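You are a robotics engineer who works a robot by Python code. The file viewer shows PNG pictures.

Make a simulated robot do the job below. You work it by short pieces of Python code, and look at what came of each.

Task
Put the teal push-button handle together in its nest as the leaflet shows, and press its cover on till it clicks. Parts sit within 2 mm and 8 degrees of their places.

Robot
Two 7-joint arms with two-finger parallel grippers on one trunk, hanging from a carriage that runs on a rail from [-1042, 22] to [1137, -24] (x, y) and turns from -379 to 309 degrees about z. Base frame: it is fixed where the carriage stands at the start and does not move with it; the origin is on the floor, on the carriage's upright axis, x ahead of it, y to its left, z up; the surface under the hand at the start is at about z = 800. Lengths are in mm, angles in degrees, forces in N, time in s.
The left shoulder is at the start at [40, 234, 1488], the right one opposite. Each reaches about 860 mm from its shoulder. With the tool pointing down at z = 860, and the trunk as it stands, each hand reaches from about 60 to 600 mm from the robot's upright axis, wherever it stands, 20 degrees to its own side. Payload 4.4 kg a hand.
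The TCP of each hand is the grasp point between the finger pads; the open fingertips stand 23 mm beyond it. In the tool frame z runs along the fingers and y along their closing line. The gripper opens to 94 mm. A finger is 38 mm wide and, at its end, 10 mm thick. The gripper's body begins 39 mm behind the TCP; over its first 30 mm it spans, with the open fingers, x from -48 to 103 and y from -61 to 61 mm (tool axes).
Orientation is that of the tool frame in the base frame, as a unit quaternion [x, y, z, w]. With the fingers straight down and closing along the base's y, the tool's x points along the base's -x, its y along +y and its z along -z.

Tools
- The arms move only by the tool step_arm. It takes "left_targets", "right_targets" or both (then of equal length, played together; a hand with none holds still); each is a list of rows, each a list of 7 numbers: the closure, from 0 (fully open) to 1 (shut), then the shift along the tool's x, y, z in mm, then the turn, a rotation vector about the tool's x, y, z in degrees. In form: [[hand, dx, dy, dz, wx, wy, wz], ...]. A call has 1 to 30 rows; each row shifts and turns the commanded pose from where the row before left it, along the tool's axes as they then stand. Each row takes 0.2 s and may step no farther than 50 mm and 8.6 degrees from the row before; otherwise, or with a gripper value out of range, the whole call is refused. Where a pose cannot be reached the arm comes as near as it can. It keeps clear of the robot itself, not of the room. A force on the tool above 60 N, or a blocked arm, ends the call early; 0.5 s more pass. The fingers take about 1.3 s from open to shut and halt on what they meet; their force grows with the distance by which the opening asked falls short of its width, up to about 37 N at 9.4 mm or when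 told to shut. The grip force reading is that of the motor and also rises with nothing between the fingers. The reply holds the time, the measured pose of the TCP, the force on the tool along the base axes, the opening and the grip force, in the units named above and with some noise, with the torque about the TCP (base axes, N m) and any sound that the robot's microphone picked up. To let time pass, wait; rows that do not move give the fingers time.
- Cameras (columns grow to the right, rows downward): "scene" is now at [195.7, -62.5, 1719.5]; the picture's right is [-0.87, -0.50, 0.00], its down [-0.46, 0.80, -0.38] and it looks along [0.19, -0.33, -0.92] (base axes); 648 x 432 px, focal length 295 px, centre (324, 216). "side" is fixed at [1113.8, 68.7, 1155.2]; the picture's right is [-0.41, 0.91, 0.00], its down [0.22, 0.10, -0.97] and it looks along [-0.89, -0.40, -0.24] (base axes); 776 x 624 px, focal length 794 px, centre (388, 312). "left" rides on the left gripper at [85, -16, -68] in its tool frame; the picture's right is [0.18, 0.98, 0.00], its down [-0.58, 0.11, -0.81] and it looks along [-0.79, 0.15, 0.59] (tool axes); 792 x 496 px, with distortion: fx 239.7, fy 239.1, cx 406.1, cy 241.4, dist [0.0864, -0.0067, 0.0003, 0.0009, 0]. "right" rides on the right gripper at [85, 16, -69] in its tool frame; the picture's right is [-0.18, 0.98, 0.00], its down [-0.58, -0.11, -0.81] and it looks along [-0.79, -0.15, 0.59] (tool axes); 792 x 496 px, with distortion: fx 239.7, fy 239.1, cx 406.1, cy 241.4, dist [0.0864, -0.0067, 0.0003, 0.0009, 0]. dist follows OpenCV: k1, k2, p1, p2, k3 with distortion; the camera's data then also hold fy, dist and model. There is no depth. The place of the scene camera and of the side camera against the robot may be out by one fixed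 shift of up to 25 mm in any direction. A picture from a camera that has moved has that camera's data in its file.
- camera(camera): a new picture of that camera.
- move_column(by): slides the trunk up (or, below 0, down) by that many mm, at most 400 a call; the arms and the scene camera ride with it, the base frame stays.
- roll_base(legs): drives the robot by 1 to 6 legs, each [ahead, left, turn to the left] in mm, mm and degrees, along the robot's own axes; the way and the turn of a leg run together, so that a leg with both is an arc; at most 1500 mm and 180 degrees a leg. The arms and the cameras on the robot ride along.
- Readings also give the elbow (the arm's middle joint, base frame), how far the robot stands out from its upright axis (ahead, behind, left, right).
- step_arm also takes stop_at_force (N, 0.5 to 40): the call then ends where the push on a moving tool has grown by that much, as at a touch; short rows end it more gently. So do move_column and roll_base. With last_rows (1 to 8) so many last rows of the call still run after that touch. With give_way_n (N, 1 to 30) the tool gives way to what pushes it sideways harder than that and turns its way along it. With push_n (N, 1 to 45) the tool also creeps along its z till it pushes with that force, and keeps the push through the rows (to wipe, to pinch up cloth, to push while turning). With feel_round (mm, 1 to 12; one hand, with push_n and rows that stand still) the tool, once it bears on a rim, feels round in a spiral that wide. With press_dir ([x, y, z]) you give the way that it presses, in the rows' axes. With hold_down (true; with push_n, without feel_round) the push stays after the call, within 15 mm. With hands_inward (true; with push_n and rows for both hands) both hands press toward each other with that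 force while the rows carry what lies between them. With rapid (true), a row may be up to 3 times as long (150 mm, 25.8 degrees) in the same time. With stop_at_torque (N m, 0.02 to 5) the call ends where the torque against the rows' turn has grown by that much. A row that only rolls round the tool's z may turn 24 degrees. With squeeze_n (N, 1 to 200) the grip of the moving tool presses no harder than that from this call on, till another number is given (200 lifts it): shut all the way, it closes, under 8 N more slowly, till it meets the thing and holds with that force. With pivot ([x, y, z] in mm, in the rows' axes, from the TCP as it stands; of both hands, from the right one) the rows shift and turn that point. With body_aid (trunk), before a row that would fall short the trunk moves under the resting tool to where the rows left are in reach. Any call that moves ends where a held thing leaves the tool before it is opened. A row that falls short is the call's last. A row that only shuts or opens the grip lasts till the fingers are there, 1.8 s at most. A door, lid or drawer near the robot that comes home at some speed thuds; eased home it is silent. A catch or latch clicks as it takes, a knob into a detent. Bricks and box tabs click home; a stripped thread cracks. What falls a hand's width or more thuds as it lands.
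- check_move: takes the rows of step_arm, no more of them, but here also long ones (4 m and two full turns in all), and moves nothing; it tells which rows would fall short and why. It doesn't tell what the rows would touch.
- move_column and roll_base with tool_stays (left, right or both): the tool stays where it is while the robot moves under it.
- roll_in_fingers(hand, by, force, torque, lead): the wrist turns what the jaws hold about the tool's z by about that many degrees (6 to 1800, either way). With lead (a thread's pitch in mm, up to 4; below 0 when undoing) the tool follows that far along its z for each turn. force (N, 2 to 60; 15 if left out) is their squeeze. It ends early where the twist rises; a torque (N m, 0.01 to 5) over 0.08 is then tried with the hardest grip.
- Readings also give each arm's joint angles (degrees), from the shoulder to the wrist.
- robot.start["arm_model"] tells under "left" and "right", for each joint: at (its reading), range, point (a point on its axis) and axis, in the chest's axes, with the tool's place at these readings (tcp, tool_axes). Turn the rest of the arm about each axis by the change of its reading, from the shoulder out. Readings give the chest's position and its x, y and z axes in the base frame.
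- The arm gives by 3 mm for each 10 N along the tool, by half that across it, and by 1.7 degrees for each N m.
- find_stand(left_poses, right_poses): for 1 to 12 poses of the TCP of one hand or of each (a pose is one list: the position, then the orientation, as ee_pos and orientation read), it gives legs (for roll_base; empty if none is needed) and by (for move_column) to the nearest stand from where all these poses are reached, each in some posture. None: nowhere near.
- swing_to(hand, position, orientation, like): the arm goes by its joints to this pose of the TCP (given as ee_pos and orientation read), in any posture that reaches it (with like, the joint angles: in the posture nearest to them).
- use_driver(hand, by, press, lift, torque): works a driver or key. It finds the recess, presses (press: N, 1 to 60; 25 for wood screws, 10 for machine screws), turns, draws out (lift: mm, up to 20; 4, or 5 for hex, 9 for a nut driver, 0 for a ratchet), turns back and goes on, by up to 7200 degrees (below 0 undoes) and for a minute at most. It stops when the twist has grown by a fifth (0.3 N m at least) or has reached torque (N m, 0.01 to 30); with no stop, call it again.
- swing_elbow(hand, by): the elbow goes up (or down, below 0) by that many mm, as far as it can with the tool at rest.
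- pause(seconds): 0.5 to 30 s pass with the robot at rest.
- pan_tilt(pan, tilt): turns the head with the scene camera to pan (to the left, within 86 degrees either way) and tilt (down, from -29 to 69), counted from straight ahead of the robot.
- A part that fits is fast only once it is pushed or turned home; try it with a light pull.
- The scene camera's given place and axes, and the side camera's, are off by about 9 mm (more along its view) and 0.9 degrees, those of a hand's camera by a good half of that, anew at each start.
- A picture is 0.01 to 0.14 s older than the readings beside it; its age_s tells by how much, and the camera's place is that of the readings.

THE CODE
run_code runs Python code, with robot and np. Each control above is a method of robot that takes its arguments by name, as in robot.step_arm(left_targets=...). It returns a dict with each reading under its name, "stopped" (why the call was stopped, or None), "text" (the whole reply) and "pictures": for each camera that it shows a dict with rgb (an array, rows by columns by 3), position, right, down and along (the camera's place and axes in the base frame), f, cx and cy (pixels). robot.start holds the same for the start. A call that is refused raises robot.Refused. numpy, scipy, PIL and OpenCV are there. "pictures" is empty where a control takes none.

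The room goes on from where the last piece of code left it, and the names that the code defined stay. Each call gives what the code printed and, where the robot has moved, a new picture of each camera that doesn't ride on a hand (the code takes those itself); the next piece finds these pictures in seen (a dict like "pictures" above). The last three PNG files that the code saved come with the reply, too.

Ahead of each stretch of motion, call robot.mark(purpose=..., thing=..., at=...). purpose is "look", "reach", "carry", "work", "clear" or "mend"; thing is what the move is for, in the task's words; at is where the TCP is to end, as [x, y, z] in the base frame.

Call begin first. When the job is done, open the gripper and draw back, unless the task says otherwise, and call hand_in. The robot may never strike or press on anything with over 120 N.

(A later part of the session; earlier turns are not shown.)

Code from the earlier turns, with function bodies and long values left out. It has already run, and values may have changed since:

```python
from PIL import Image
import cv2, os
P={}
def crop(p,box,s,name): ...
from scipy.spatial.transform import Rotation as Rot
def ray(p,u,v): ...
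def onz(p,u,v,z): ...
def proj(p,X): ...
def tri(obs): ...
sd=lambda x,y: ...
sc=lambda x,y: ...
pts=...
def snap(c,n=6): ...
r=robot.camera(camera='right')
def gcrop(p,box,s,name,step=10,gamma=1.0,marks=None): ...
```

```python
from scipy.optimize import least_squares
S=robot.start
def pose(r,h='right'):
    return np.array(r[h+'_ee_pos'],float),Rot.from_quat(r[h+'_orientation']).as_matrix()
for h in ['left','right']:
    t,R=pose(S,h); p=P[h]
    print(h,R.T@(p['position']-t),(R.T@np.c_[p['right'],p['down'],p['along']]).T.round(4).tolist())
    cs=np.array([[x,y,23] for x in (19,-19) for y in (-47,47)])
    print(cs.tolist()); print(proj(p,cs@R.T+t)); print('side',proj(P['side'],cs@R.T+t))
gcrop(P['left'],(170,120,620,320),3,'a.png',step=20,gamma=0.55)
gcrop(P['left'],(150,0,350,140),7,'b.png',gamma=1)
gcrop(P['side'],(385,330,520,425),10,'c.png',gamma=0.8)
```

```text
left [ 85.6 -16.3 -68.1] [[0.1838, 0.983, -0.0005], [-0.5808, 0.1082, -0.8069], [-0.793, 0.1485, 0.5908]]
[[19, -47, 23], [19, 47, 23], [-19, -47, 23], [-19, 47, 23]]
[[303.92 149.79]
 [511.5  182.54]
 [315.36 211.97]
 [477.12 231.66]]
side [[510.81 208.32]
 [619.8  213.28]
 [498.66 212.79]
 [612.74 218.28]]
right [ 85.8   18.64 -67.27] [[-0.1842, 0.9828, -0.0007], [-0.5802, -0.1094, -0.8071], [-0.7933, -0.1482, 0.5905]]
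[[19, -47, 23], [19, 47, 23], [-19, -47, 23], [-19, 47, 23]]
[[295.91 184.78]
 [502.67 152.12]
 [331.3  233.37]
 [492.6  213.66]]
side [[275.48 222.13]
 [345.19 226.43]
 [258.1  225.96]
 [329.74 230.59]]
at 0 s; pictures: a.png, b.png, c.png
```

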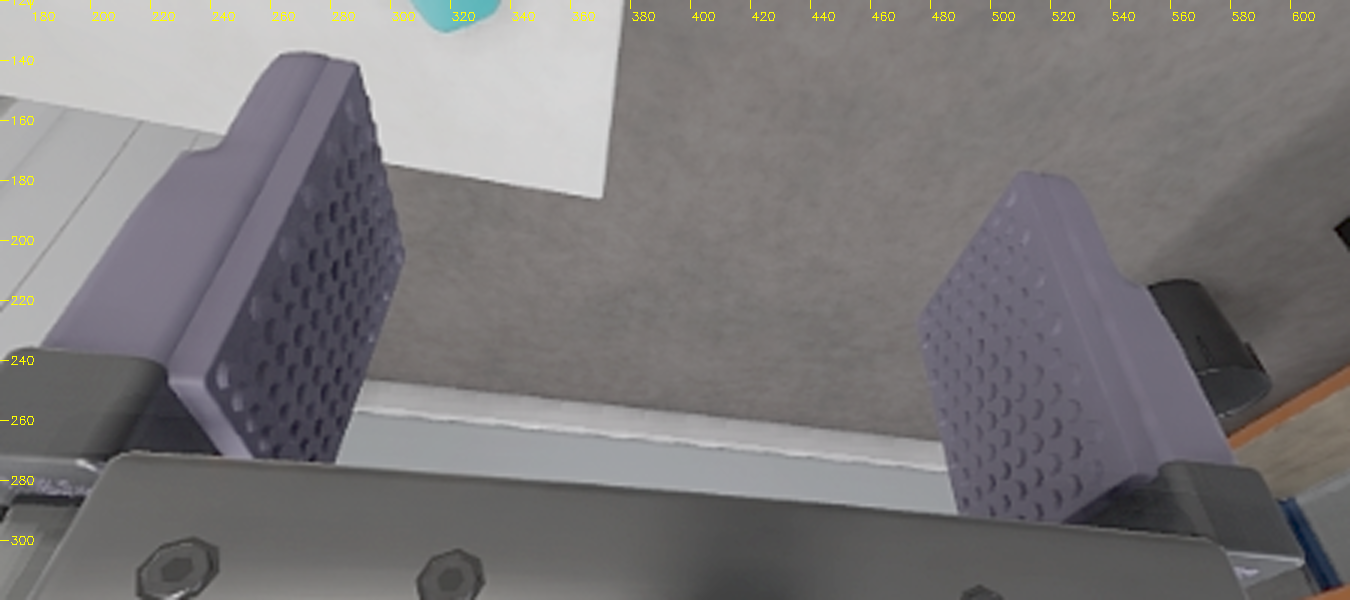

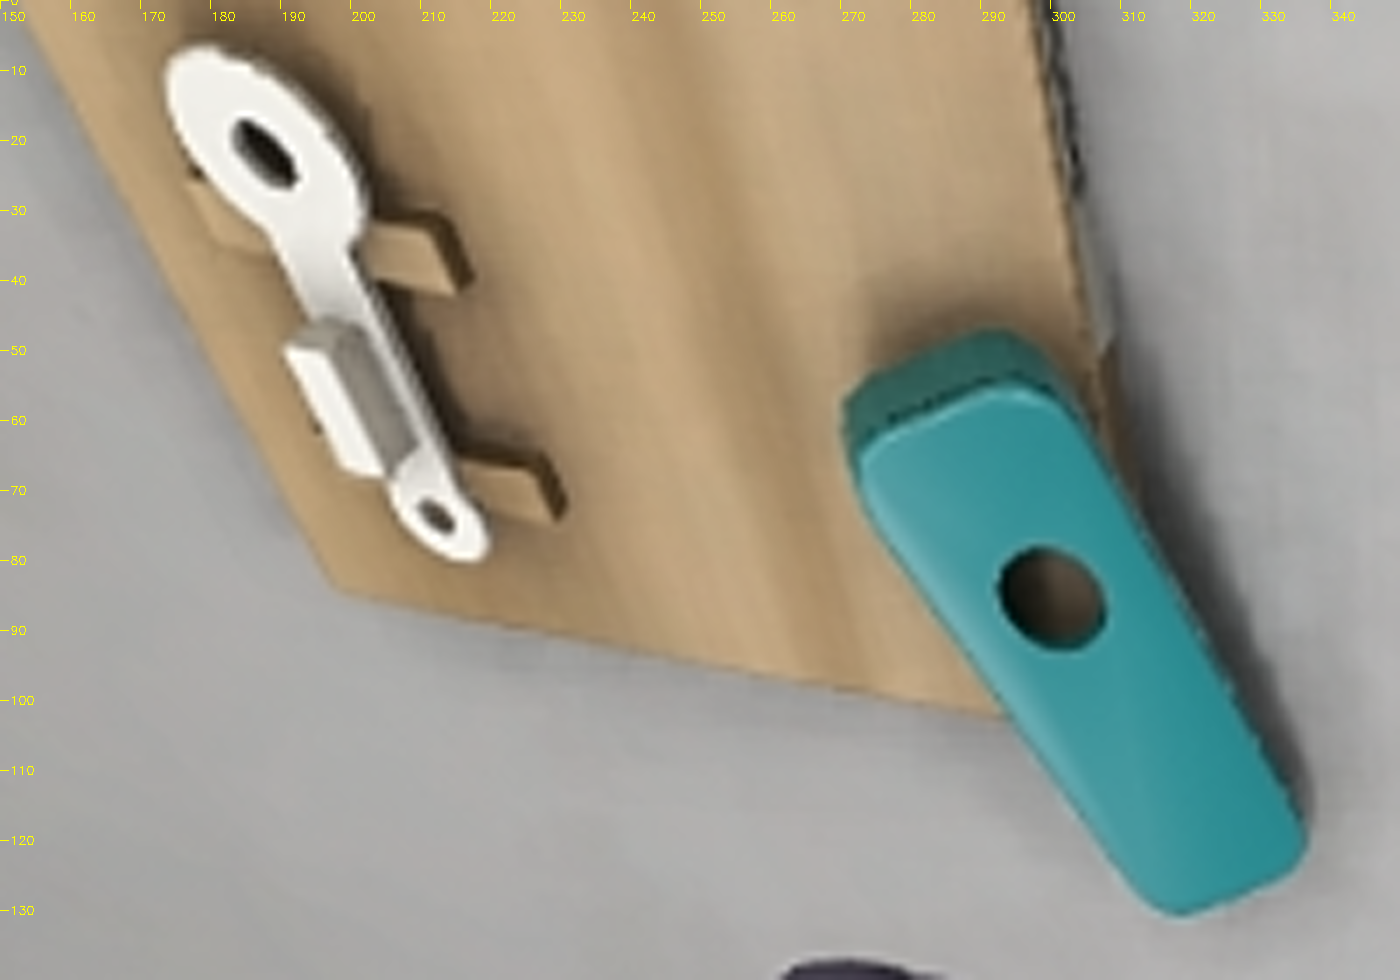

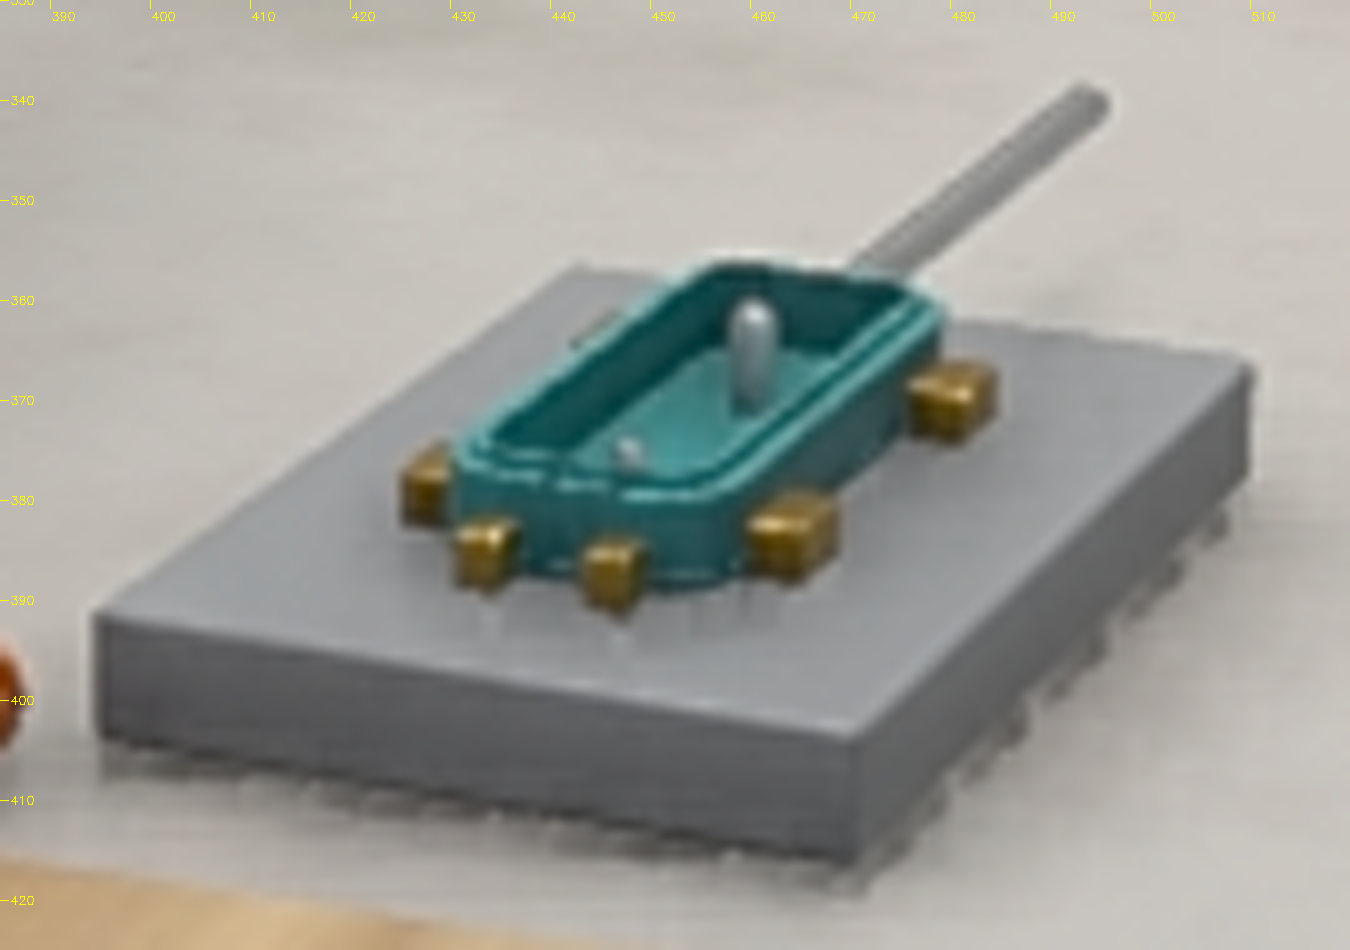

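```python
def corr(p,c):
    # c: rotation (deg, camera axes) and shift (mm, camera axes)
    q=dict(p); M=np.c_[p['right'],p['down'],p['along']]
    U,_,Vt=np.linalg.svd(M); M=U@Vt
    M2=M@Rot.from_rotvec(np.radians(c[:3])).as_matrix()
    q['right'],q['down'],q['along']=M2.T; q['position']=p['position']+M@c[3:]
    return q
V={'side0':('side',P['side']),'scene0':('scene',P['scene']),'L0':('left',P['left']),'R0':('right',P['right'])}
TP={'L0':pose(S,'left'),'R0':pose(S,'right')}
OB=[] # view, point, u, v, sigma
for k,(a,b) in pts.items():
    if k in('bigpin',): OB.append(('side0',k,a[1],a[2]-0.8,.7)); continue
    OB.append(('side0',k,a[1],a[2],.7)); OB.append(('scene0',k,b[1],b[2],.7))
OB=[o for o in OB if o[1]!='bigpin']
OB+=[('L0','lever big hole',187.8,21.8,.5),('L0','lever small',212.3,73.8,.5),('L0','coverhole',300.4,85.4,.5),('L0','board c1',198,84.3,.8)]
rb=lambda x,y:(460+x/5,y/5)
OB+=[('R0','lever big hole',*rb(179,884),.6),('R0','board c1',*rb(62,1022),.8),('R0','board c2',*rb(74,274),.8),('R0','board c3',*rb(910,8),1),('R0','peg',*rb(222,436),.8),('R0','pin',*rb(196,672),.8),('R0','spring',*rb(606,604),1),('R0','coverhole',*rb(535,917),1.5)]
# finger corners: view, hand pose key, sx, sy, width, u, v
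FO=[('side0','R0',-1,-1,94,259,216.2),('side0','R0',1,-1,94,276,212.5),('side0','R0',-1,1,94,333,221),
('side0','L0',-1,-1,94,501,201.5),('side0','L0',1,-1,94,512.5,198),('side0','L0',-1,1,94,618.7,207.5),
('L0','L0',1,-1,94,289.5,141.5),('L0','L0',1,1,94,510,177.5),('L0','L0',-1,-1,94,305,205),('L0','L0',-1,1,94,476,226),
('R0','R0',1,-1,94,289.5,186),('R0','R0',1,1,94,506,151),('R0','R0',-1,-1,94,326,234),('R0','R0',-1,1,94,495.5,214)]
cams=['side','scene','left','right']
def BA(verbose=True,extra=None):
    global C,X,FG
    names=sorted({o[1] for o in OB if sum(q[1]==o[1] for q in OB)>1})
    X0=[tri([(V[o[0]][1],o[2],o[3]) for o in OB if o[1]==n])[0] for n in names]
    def unpack(x):
        return {c:x[6*i:6*i+6] for i,c in enumerate(cams)},x[24:27],dict(zip(names,x[27:].reshape(-1,3)))
    def res(x,det=False):
        C,fg,X=unpack(x); W={k:corr(p,C[c]) for k,(c,p) in V.items()}
        r=[];D=[]
        for v,n,u,w,s in OB:
            if n in X:
                e=proj(W[v],X[n])[0]-(u,w); r+=list(e/s); D.append((v,n,e))
        for v,h,sx,sy,wd,u,w in FO:
            t,R=TP[h]; e=proj(W[v],t+R@np.array([sx*(19+fg[0]),sy*(wd/2+fg[1]),23+fg[2]]))[0]-(u,w); r+=list(e/.8); D.append((v,(h,sx,sy),e))
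        for c in cams:
            r+=list(C[c]/(np.array([.6,.6,.6,12,12,15]) if c in('side','scene') else np.array([.35,.35,.35,2.5,2.5,3.5])))
        r+=list(fg/np.array([1,1.5,.5]))
        if extra: r+=list(extra(X))
        return D if det else np.array(r)
    x0=np.r_[np.zeros(27),np.ravel(X0)]
    s=least_squares(res,x0,loss='soft_l1',f_scale=2)
    C,FG,X=unpack(s.x)
    sig=np.sqrt(np.diag(np.linalg.inv(s.jac.T@s.jac))); Cs,_,Xs=unpack(sig)
    if verbose:
        for c in cams: print(c,C[c],Cs[c])
        print('finger',FG)
        for n in names: print(n,X[n],Xs[n])
        for v,n,e in res(s.x,True):
            if np.abs(e).max()>1.0: print('  res',v,n,e)
    return s
def lvl(X):
    return [(X['board c1'][2]-X['board c2'][2])/.3,(X['board c3'][2]-X['board c2'][2])/.3]+[(X['nest1'][2]-X[k][2])/.3 for k in('nest2','nest3','nest4')]
s=BA(extra=lvl)
```

```text
side [-0.42 -0.23 -0.11  1.02  3.57  5.27] [0.16 0.24 0.15 3.49 2.39 3.32]
scene [-0.66  0.29  0.1   2.5  22.53  6.13] [0.59 0.46 0.3  7.6  9.75 7.06]
left [-0.56  0.02 -0.09  2.91  1.38  2.62] [0.3  0.2  0.15 0.53 0.74 0.98]
right [ 0.18  0.02  0.04  0.8  -0.14  2.54] [0.22 0.22 0.18 0.59 0.65 0.93]
finger [-0.52  1.29 -0.04]
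board c1 [ 556.34 -317.84  814.75] [1.55 1.28 1.23]
board c2 [ 337.4  -325.56  814.78] [1.09 0.91 1.22]
board c3 [ 332.14 -187.49  814.8 ] [1.25 1.   1.23]
button [ 279.62 -318.19  808.9 ] [2.62 1.6  1.79]
coverhole [ 520.05 -188.04  833.  ] [1.41 0.91 1.35]
lever big hole [ 488.55 -289.16  828.14] [1.3  1.05 1.25]
lever small [ 533.22 -287.67  827.92] [1.44 1.16 1.35]
nest1 [ 258.48 -306.48  816.49] [2.5  1.59 1.57]
nest2 [ 260.35 -207.41  816.5 ] [2.49 1.44 1.57]
nest3 [ 103.75 -203.21  816.49] [3.32 1.88 1.59]
nest4 [  99.55 -302.93  816.51] [3.35 1.95 1.59]
peg [ 370.73 -293.58  821.69] [1.18 0.92 1.32]
pin [ 425.22 -291.64  822.34] [1.36 1.02 1.32]
rodend [  21.34 -251.02  827.04] [4.15 2.27 2.25]
smallpin [ 206.64 -255.71  829.63] [2.87 1.62 1.79]
spring [ 427.94 -198.86  823.68] [1.53 1.01 1.36]
at 0 s; pictures: none, as the robot has not moved
```

```python
W={k:corr(p,C[c]) for k,(c,p) in V.items()}
gcrop(P['side'],(270,440,335,495),16,'a.png',step=5)
gcrop(P['side'],(360,385,440,470),12,'b.png',step=5)
gcrop(P['side'],(360,452,428,562),10,'c.png',step=5,gamma=.7)
def Rdown(yaw,tilt=0):
    # yaw about base z; tilt about the tool's y (deg)
    return Rot.from_euler('z',yaw,degrees=True).as_matrix()@np.diag([-1.,1,-1])@Rot.from_euler('y',tilt,degrees=True).as_matrix()
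def rel(t0,R0,t1,R1,g):
    return [float(g),*(R0.T@(t1-t0)).tolist(),*np.degrees(Rot.from_matrix(R0.T@R1).as_rotvec()).tolist()]
def chk(seq,t0,R0,h='right'):
    rows=[]
    for t1,R1 in seq:
        t1=np.array(t1,float); rows.append(rel(t0,R0,t1,R1,.5)); t0,R0=t1,R1
    r=robot.check_move(**{h+'_targets':rows}); print(r['text']); return r
t0,R0=pose(S)
chk([((480,-289,930),Rdown(2)),((518,-288,853),Rdown(2)),((518,-288,890),Rdown(2)),((190,-255,890),Rdown(-1)),((190,-255,845),Rdown(-1)),((428,-199,890),Rdown(0)),((428,-199,845),Rdown(0)),((545,-175,845),Rdown(30))],t0,R0)
```

```text
every row is in reach
at 0 s; pictures: scene, side, a.png, b.png, c.png
```

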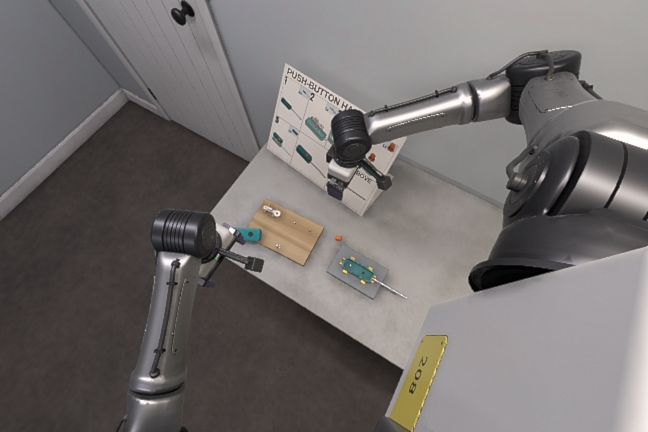

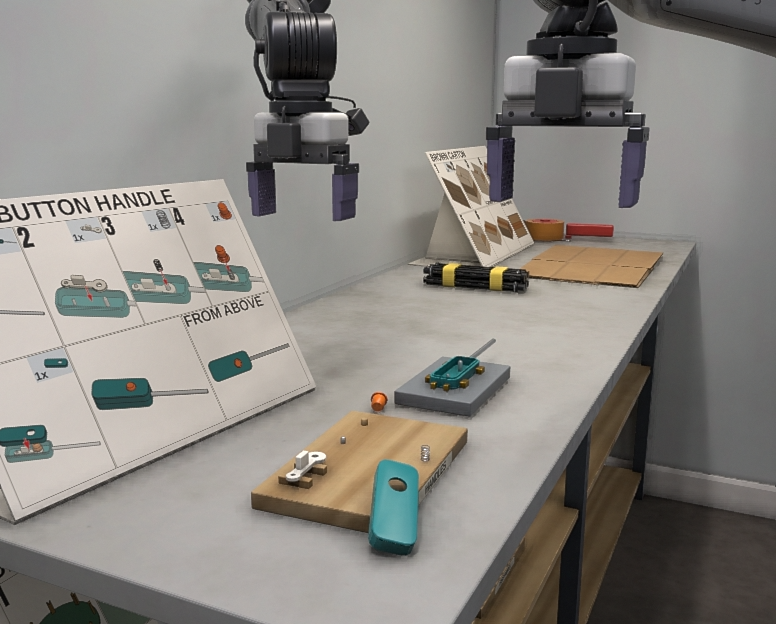

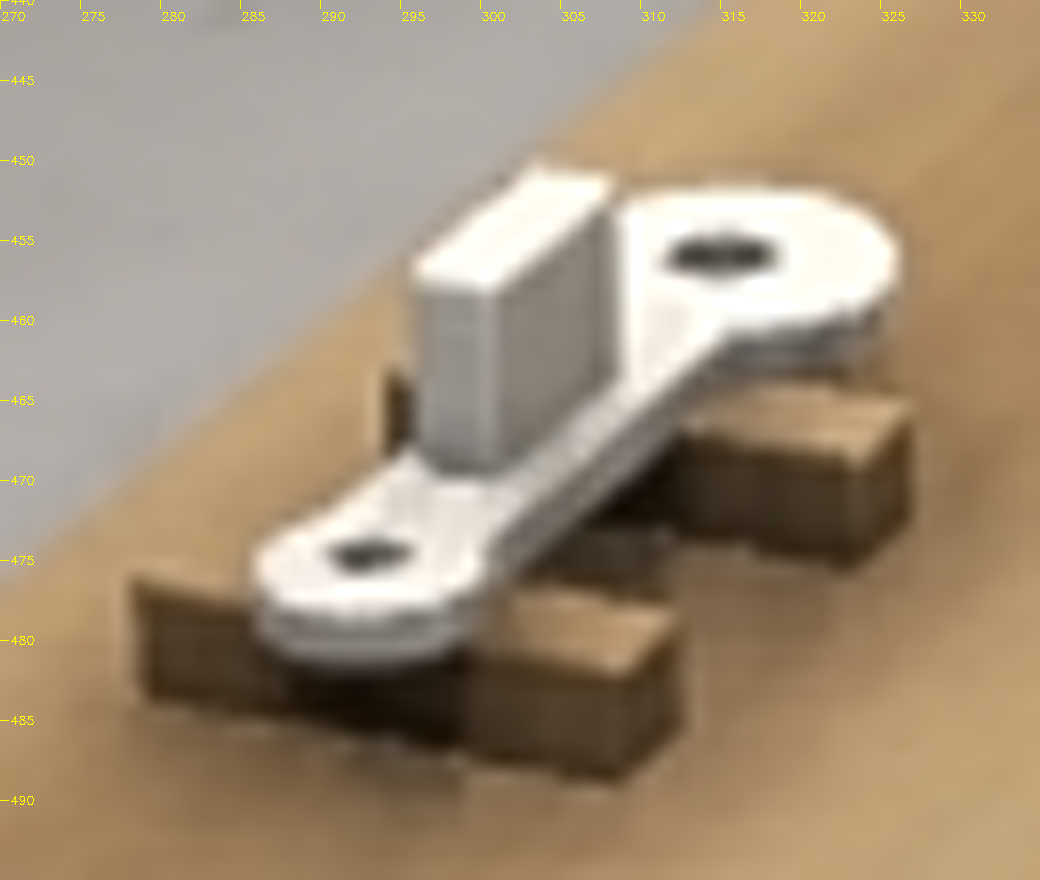

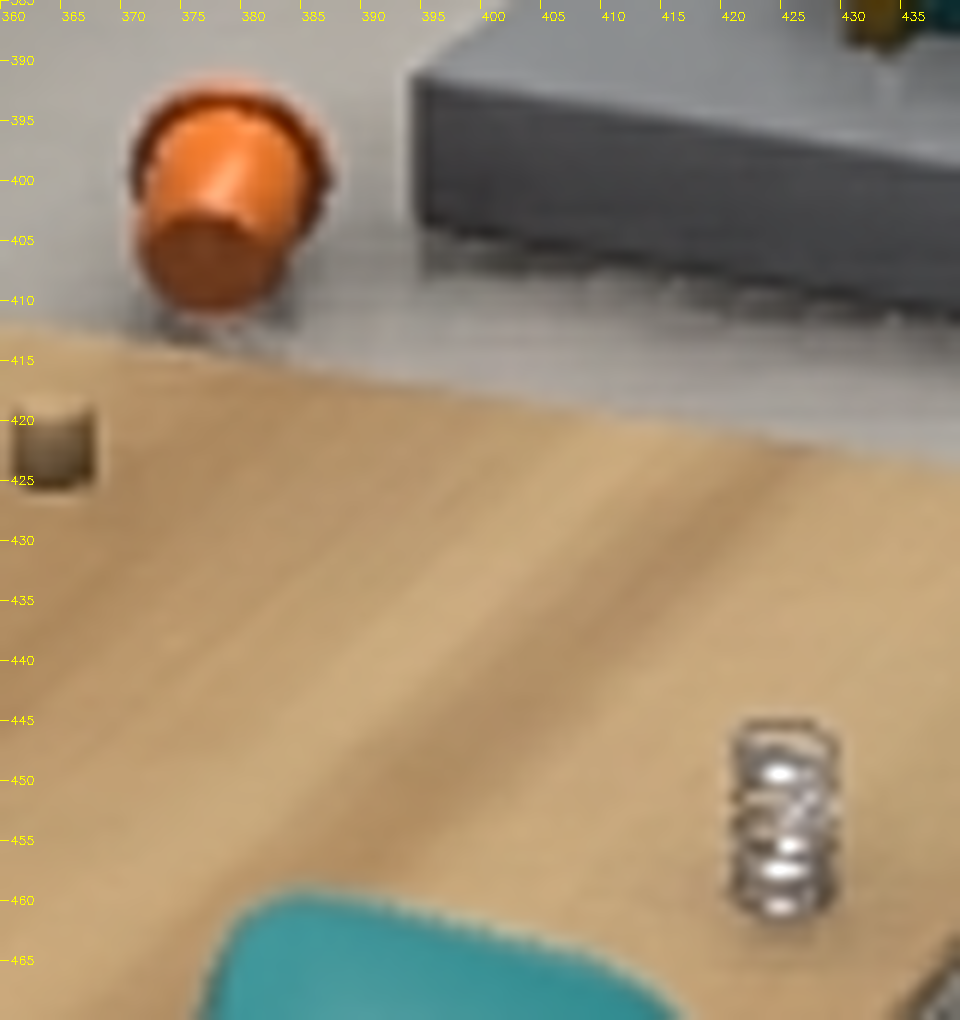

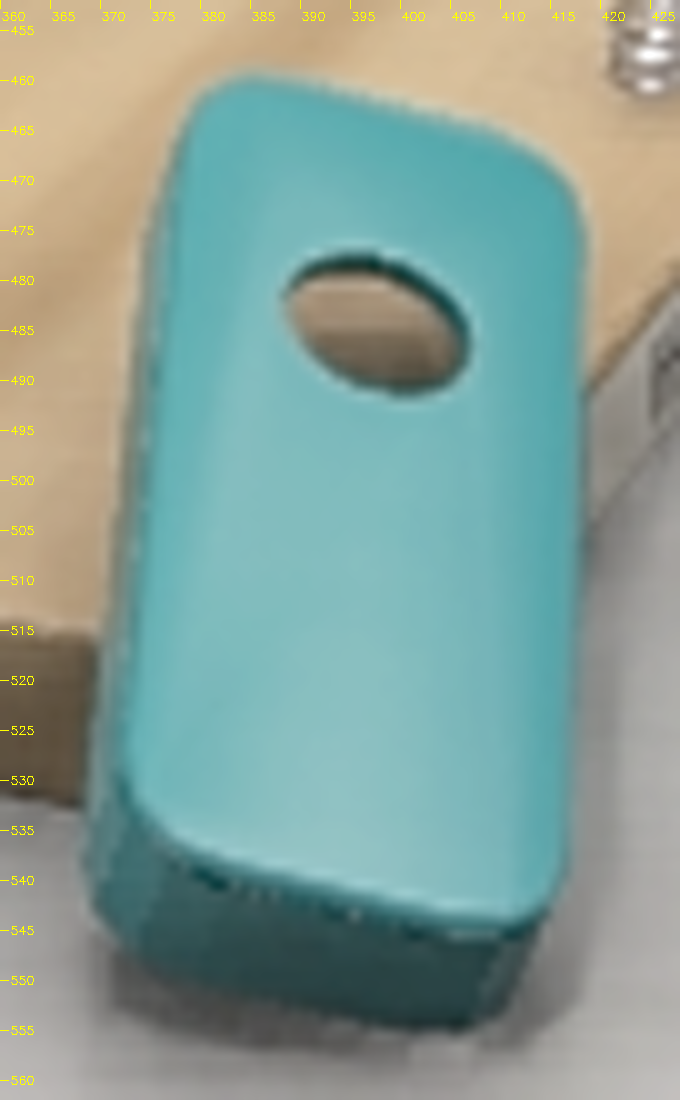

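```python
T=lambda *o: tri([(W[v],u,w) for v,u,w in o])
print('leaf br',T(('side0',315,388),('scene0',361.8,215.6)))
print('leaf tl',T(('scene0',285.3,62.8),('side0',225,180))[1],'leaf tr',T(('side0',224,179.5),('scene0',408,137.5)))
print('leaf bl',T(('side0',15,522),('L0',103,132)))
print('fin top near +y',T(('side0',300.7,458),('L0',204.5,68)))
print('fin top near -y',T(('side0',295.7,457),('L0',198.7,66.8)))
print('fin top far +y',T(('side0',308.6,451.2),('L0',196.3,50)))
print('fin top far -y',T(('side0',303.2,450.2),('L0',190.3,48.7)))
# vertical measures in side picture
def vert(p,u,v,xy):
    o,d=ray(p,u,v); s=(np.array(xy)-o[:2])@d[:2]/(d[:2]@d[:2]); return o+s*d
b=onz(W['side0'],455,389,816.4); print('housing corner',b,vert(W['side0'],455,379.5,b[:2]),vert(W['side0'],455,377.3,b[:2]))
print('big pin',vert(W['side0'],460.3,359.6,(161.8,-254.6)),vert(W['side0'],460.2,370.6,(161.8,-254.6)))
b=onz(W['side0'],425.2,460.2,814.8); print('spring',b,vert(W['side0'],425.6,446.7,b[:2]))
```

```text
leaf br (array([ 250.79, -425.74,  801.6 ]), [np.float64(1.7), np.float64(1.7)])
leaf tl [np.float64(89.9), np.float64(89.9)] leaf tr (array([ 225.23, -571.69, 1065.35]), [np.float64(1.4), np.float64(1.4)])
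leaf bl (array([ 668.34, -490.24,  802.49]), [np.float64(0.5), np.float64(0.5)])
fin top near +y (array([ 522.37, -285.39,  840.82]), [np.float64(0.2), np.float64(0.2)])
fin top near -y (array([ 522.51, -290.73,  840.94]), [np.float64(0.2), np.float64(0.2)])
fin top far +y (array([ 506.55, -285.74,  840.9 ]), [np.float64(0.2), np.float64(0.2)])
fin top far -y (array([ 506.86, -291.28,  840.93]), [np.float64(0.4), np.float64(0.4)])
housing corner [ 219.23 -241.53  816.4 ] [ 219.32 -241.78  828.89] [ 219.34 -241.84  831.77]
big pin [ 161.94 -255.02  836.63] [ 161.87 -254.82  821.47]
spring [ 426.46 -199.15  814.8 ] [ 426.38 -198.94  829.3 ]
at 0 s; pictures: none, as the robot has not moved
```

```python
from scipy.spatial.transform import Slerp
from scipy.interpolate import CubicSpline, PchipInterpolator
CUR={'t':pose(S)[0],'R':pose(S)[1],'g':0.0}; LAST=S
G=lambda w: float(np.clip(1-w/94,0,1))
def plan(wps,v=30,w=6,g=None,gspan=(0,1),nmin=2,hold=0,ease=True):
    ts=[CUR['t']]+[np.array(a,float) for a,_ in wps]; Rs=[CUR['R']]+[b for _,b in wps]
    d=[max(np.linalg.norm(ts[i+1]-ts[i])/v,np.degrees(Rot.from_matrix(Rs[i].T@Rs[i+1]).magnitude())/w,1e-3) for i in range(len(wps))]
    s=np.r_[0,np.cumsum(d)]
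    f=PchipInterpolator(s,np.array(ts)) if len(ts)>2 else (lambda x: ts[0]+(ts[1]-ts[0])*x/s[-1])
    sl=Slerp(s,Rot.from_matrix(Rs))
    n=max(nmin,int(np.ceil(s[-1]))+(2 if ease and s[-1]>2 else 0))
    wt=np.ones(n)
    if ease and n>=5: wt[[0,-1]]=.35; wt[[1,-2]]=.75
    ss=np.minimum(np.cumsum(wt)/wt.sum()*s[-1],s[-1])
    rows=[];t0,R0=CUR['t'],CUR['R']; g1=CUR['g'] if g is None else g
    for i,x in enumerate(ss):
        t1,R1=f(x),sl(x).as_matrix()
        a=np.clip(((i+1)/n-gspan[0])/max(gspan[1]-gspan[0],1e-6),0,1)
        rows.append(rel(t0,R0,t1,R1,CUR['g']+(g1-CUR['g'])*a)); t0,R0=t1,R1
    rows+=[[g1,0,0,0,0,0,0]]*hold
    return rows,t0,R0,g1
def show(r):
    t,R=pose(r); e=np.degrees(Rot.from_matrix(R@CUR['R'].T).as_rotvec())
    print('t',r['clock'],'pos',t,'cmd',CUR['t'],'rot err',e,'F',r['right_wrist_force'],'M',r['right_moment'],'w',r['right_grip_width'],'gf',r['right_grip_force'],'stopped',r['stopped'])
    print('   joints',r['right_joint angles'],'chest',r['chest position'],{k:v for k,v in r.items() if k not in S})
def go(wps,v=30,w=6,g=None,gspan=(0,1),nmin=2,hold=0,ease=True,**kw):
    global LAST
    rows,t,R,g1=plan(wps,v,w,g,gspan,nmin,hold,ease)
    r=robot.step_arm(right_targets=rows,**kw); LAST=r
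    CUR.update(t=t,R=R,g=g1); show(r)
    if r['stopped']: print(r['text']); CUR['t'],CUR['R']=pose(r)
    return r
def look(name,n=6):
    p=snap('right',n); V[name]=('right',p); TP[name]=pose(LAST); t,R=TP[name]
    print(name,'mount',R.T@(p['position']-t),(R.T@p['along']).round(4).tolist())
    W[name]=corr(p,C['right']); Image.fromarray(p['rgb']).save(name+'.png'); return W[name]
robot.mark(purpose='reach',thing='lever',at=[514.5,-288.3,857])
r=go([((450,-295,935),Rdown(2))],v=36,g=G(40))
print(r['text'])
w=look('R1')
```

```text
t 2.1 pos [ 450.2 -294.3  934.3] cmd [ 450. -295.  935.] rot err [-0.    0.23 -0.05] F [-0.2, 0.0, 0.2] M [-0.03, 0.0, 0.02] w 39.6 gf 0.1 stopped None
   joints [18.9, 33.8, -41.6, 82.0, 38.7, -77.7, 26.6] chest [0.5, -1.3, 1488.0] {"right joints allow a turn about the tool's z of": [190.0, -220.0]}
clock: 2.1
left_ee_pos: [442.9, -72.6, 1101.3]
left_orientation: [0.0, 1.0, 0.0, 0.0]
left_wrist_force: [-0.4, 0.3, 0.3]
left_moment: [0.02, -0.04, -0.02]
left_grip_width: 93.9
left_grip_force: 0.0
left_joint angles: [41.3, 1.5, -64.3, 86.3, 38.2, -102.7, 66.8]
left_elbow: [296.3, 216.1, 1212.3]
right_ee_pos: [450.2, -294.3, 934.3]
right_orientation: [-0.017, 1.0, 0.0, -0.002]
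right_wrist_force: [-0.2, 0.0, 0.2]
right_moment: [-0.03, 0.0, 0.02]
right_grip_width: 39.6
right_grip_force: 0.1
right_joint angles: [18.9, 33.8, -41.6, 82.0, 38.7, -77.7, 26.6]
right_elbow: [167.9, -425.7, 1190.2]
right joints allow a turn about the tool's z of: [190.0, -220.0]
trunk travel left (down, up): [-625.0, 145.0]
robot x, y, heading: [-2.2, 0.6, 0.1]
stands out: [503.0, 94.0, 304.0, 510.0]
chest position: [0.5, -1.3, 1488.0]
chest axes: [[1.0, 0.0, -0.0001], [0.0, 1.0, -0.0001], [0.0001, 0.0001, 1.0]]
head pan, tilt: [-60.3, 67.5]
R1 mount [ 85.12  17.8  -68.06] [-0.793, -0.1465, 0.5914]
at 2 s; pictures: scene, side, R1.png
```

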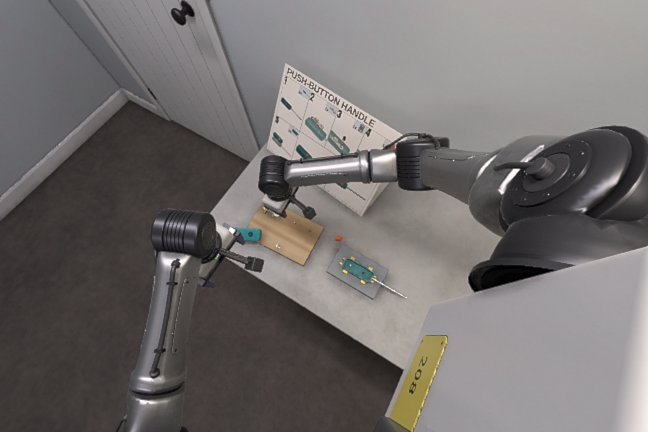

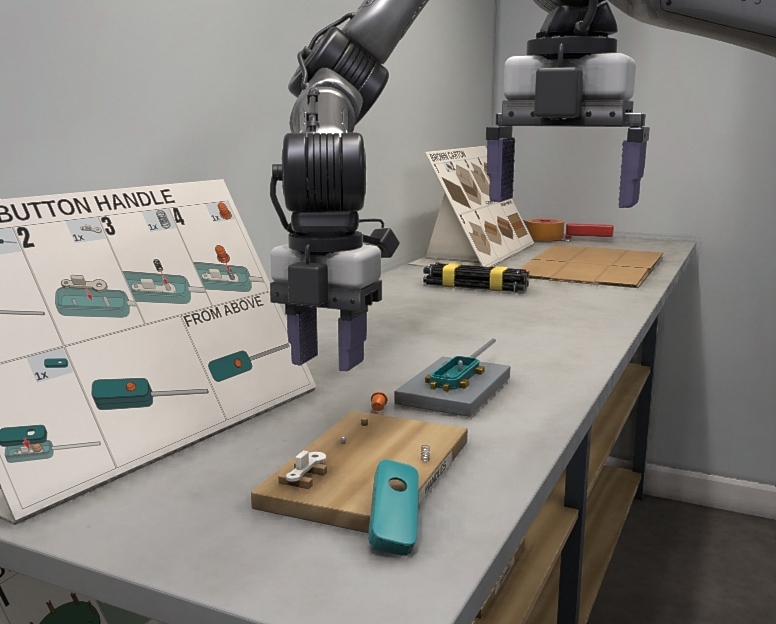

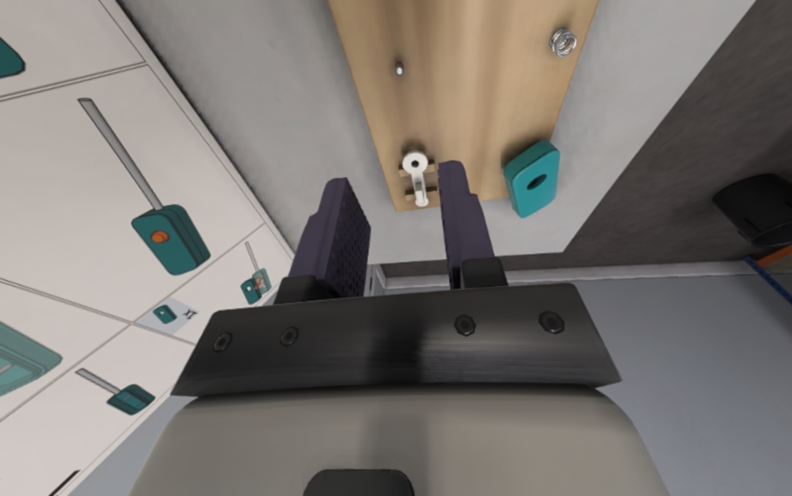

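```python
print(r['pictures'].keys())
t,R=TP['R1']
def fcorn(wd,t,R): return np.array([t+R@np.array([sx*(19+FG[0]),sy*(wd/2+FG[1]),23+FG[2]]) for sx in(1,-1) for sy in(-1,1)])
m=np.r_[proj(w,np.array([X[k] for k in X])),proj(w,fcorn(39.6,t,R))]
gcrop(w,(325,135,475,245),9,'a.png',gamma=.8,marks=m)
gcrop(w,(490,130,580,225),11,'b.png',gamma=.7,marks=m)
gcrop(w,(380,15,590,90),7,'c.png',gamma=1,marks=m)
for k in X: print(k,proj(w,X[k]))
print(proj(w,fcorn(39.6,t,R)))
```

```text
dict_keys([])
board c1 [[396.66 210.73]]
board c2 [[ 249.25 -262.52]]
board c3 [[ 764.2  -502.93]]
button [[ 288.22 -228.61]]
coverhole [[537.73 180.14]]
lever big hole [[415.52 162.24]]
lever small [[422.31 200.94]]
nest1 [[ 7349.94 33484.36]]
nest2 [[-133095.92  529978.76]]
nest3 [[ 308.75 1106.69]]
nest4 [[ 594.23 1126.11]]
peg [[372.6  -93.88]]
pin [[399.61  68.02]]
rodend [[448.17 833.08]]
smallpin [[   153.12 -57041.9 ]]
spring [[563.55  39.51]]
[[346.54 175.61]
 [439.86 160.91]
 [371.1  227.03]
 [444.41 218.  ]]
at 2 s; pictures: a.png, b.png, c.png
```

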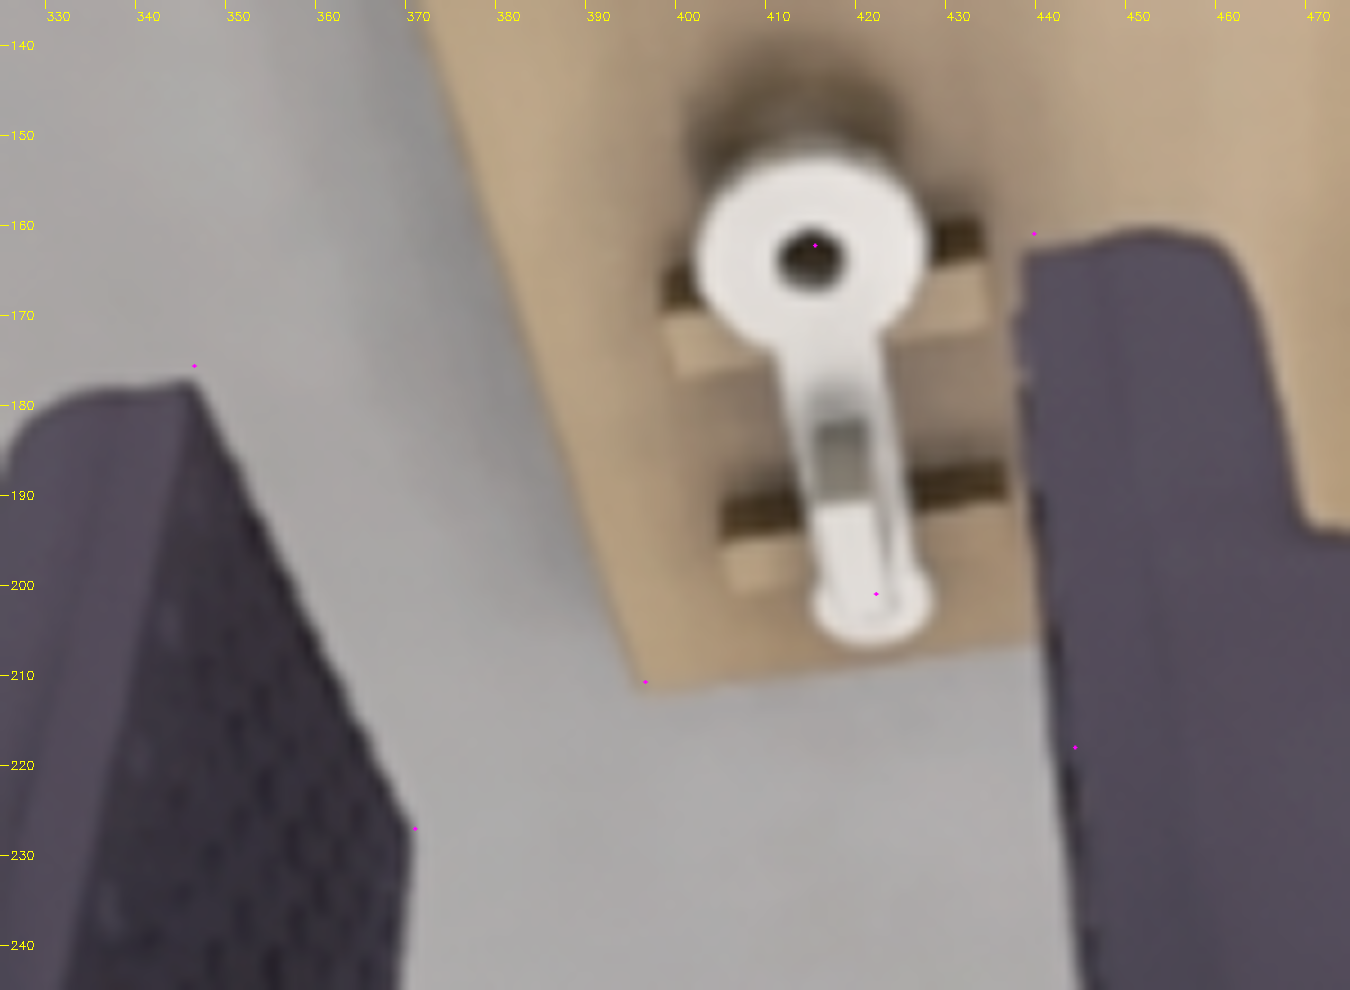

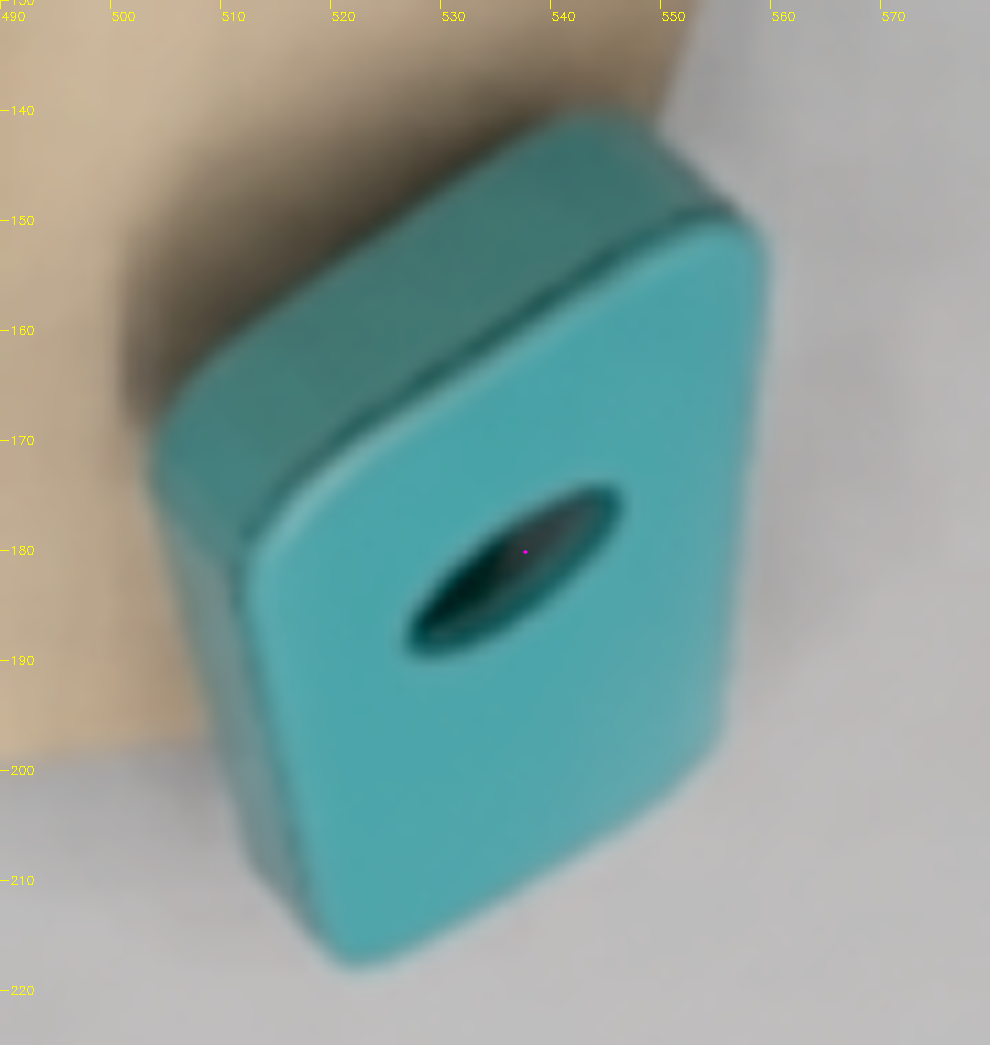

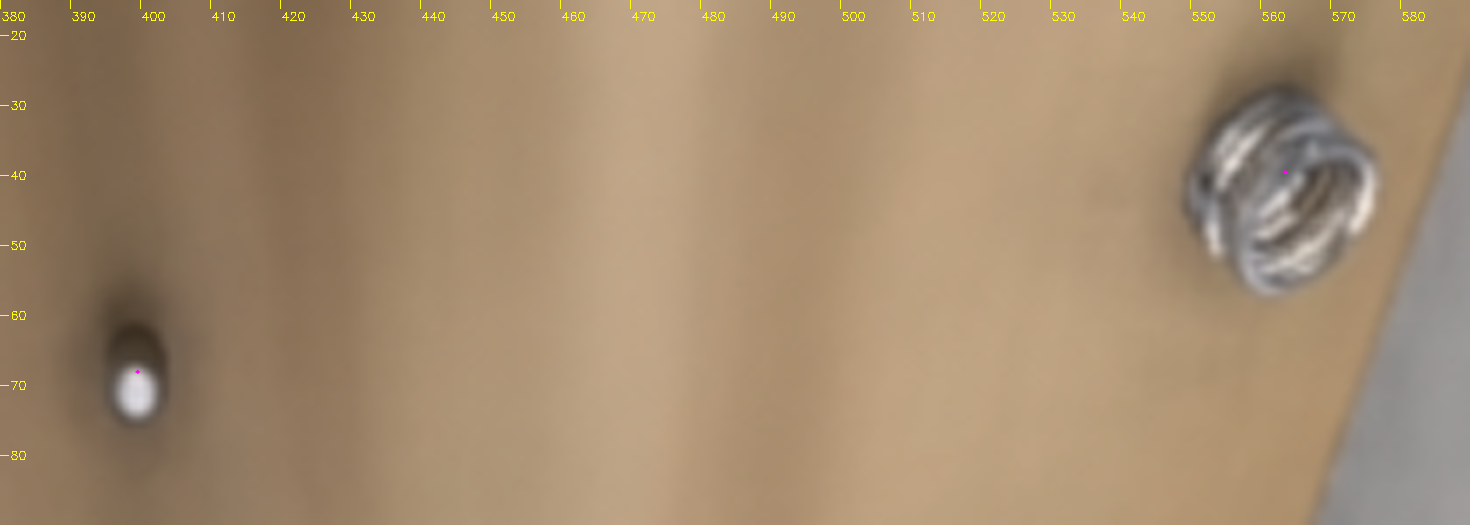

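```python
MOUNT={'right':(np.array([85.4,18.2,-67.7]),np.array([[-0.1842,0.9828,-0.0007],[-0.5802,-0.1094,-0.8071],[-0.7933,-0.1482,0.5905]]).T),
       'left':(np.array([85.6,-16.3,-68.1]),np.array([[0.1838,0.983,-0.0005],[-0.5808,0.1082,-0.8069],[-0.793,0.1485,0.5908]]).T)}
def mounted(p,h,t,R):
    q=dict(p); m,M=MOUNT[h]; q['position']=t+R@m; q['right'],q['down'],q['along']=(R@M).T; return q
for k in ['L0','R0','R1']:
    V[k]=(V[k][0],mounted(V[k][1],V[k][0],*TP[k]))
def look(name,n=6):
    p=snap('right',n); TP[name]=pose(LAST); V[name]=('right',mounted(p,'right',*TP[name]))
    W[name]=corr(V[name][1],C['right']); Image.fromarray(p['rgb']).save(name+'.png'); return W[name]
OB=[o for o in OB if o[1] not in('pin','spring')]
OB+=[('R1','lever big hole',415.1,163.9,.3),('R1','board c1',395.8,212.3,.6),('R1','coverhole',536.8,181.9,.5),('R1','pin',399.5,71,.5),('R0','pin',*rb(196,674),.8),('side0','pin',343.1,437.6,.6),
 ('R1','spring top',566,46.5,.7),('side0','spring top',425.6,446.9,.6),('R1','fin a',415.3,191,.4),('R1','fin b',422,190.6,.4),('side0','fin a',303.2,450.2,.5),('side0','fin b',308.6,451.2,.5),('L0','fin a',190.3,48.7,.5),('L0','fin b',196.3,50,.5)]
FO+=[('R1','R1',1,-1,39.6,346.2,177.2),('R1','R1',1,1,39.6,438.5,163.3),('R1','R1',-1,-1,39.6,371,227.3)]
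s=BA(extra=lvl); W={k:corr(p,C[c]) for k,(c,p) in V.items()}
```

```text
side [-0.43 -0.16 -0.06 -0.09  3.5   4.4 ] [0.14 0.19 0.1  2.62 2.08 2.5 ]
scene [-0.68  0.29  0.2   2.14 21.9   5.42] [0.6  0.45 0.27 7.6  9.8  6.86]
left [-0.72 -0.05 -0.13  3.09  1.05  2.71] [0.18 0.15 0.12 0.41 0.57 0.77]
right [ 0.13  0.04  0.03  1.05 -0.7   2.33] [0.17 0.15 0.14 0.37 0.56 0.72]
finger [-0.55  1.22 -0.07]
board c1 [ 557.2  -318.28  814.91] [0.94 0.62 1.03]
board c2 [ 337.72 -325.58  814.87] [0.91 0.78 1.03]
board c3 [ 332.5  -187.42  814.86] [0.99 0.86 1.04]
button [ 280.18 -317.99  808.92] [2.56 1.52 1.67]
coverhole [ 520.95 -188.22  833.2 ] [0.76 0.44 0.98]
fin a [ 507.5  -291.46  840.92] [0.7  0.39 0.97]
fin b [ 507.34 -285.77  841.24] [0.7  0.38 0.96]
lever big hole [ 489.21 -289.23  828.34] [0.66 0.36 1.04]
lever small [ 533.96 -287.88  828.12] [0.85 0.6  1.13]
nest1 [ 258.99 -306.28  816.45] [2.45 1.49 1.4 ]
nest2 [ 261.07 -207.15  816.46] [2.44 1.32 1.4 ]
nest3 [ 104.43 -202.72  816.45] [3.28 1.68 1.42]
nest4 [ 100.04 -302.48  816.47] [3.31 1.82 1.42]
peg [ 371.11 -293.6   821.63] [0.98 0.77 1.18]
pin [ 426.08 -291.42  822.41] [0.52 0.39 1.1 ]
rodend [  21.8  -250.46  826.92] [4.14 2.06 2.08]
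smallpin [ 207.25 -255.39  829.61] [2.84 1.52 1.66]
spring top [ 428.81 -198.7   829.71] [0.58 0.55 1.03]
  res R0 coverhole [-0.93  1.06]
  res R0 ('R0', -1, 1) [-0.2  -1.12]
  res R1 ('R1', -1, -1) [-0.43  1.08]
at 2 s; pictures: none, as the robot has not moved
```

```python
r=go([((508,-289.3,885),Rdown(1.8)),((515.3,-288.7,858),Rdown(1.8))],v=24,g=G(18),gspan=(0,.6))
w=look('R2'); t,R=TP['R2']
m=np.r_[proj(w,np.array([X[k] for k in ['lever big hole','fin a','fin b','lever small','coverhole']])),proj(w,fcorn(r['right_grip_width'],t,R))]
print(m)
gcrop(w,(335,110,465,240),8,'a.png',gamma=.7,marks=m)
sd2=snap('side'); gcrop(sd2,(260,400,350,495),10,'b.png',gamma=.7)
```

```text
t 4.2 pos [ 515.1 -286.9  858.8] cmd [ 515.3 -288.7  858. ] rot err [-0.11 -0.12 -0.2 ] F [0.9, 0.1, -0.1] M [0.04, -0.02, -0.01] w 18.5 gf 0.0 stopped None
   joints [29.9, 19.7, -43.1, 46.3, 38.2, -63.5, 13.4] chest [0.6, -1.3, 1488.0] {"right joints allow a turn about the tool's z of": [190.0, -190.0]}
[[383.9  146.03]
 [386.95 197.76]
 [398.76 196.59]
 [403.83 214.61]
 [615.85 178.75]
 [368.19 174.36]
 [414.21 167.13]
 [388.25 226.23]
 [424.48 221.77]]
at 4 s; pictures: scene, side, R2.png, a.png, b.png
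```

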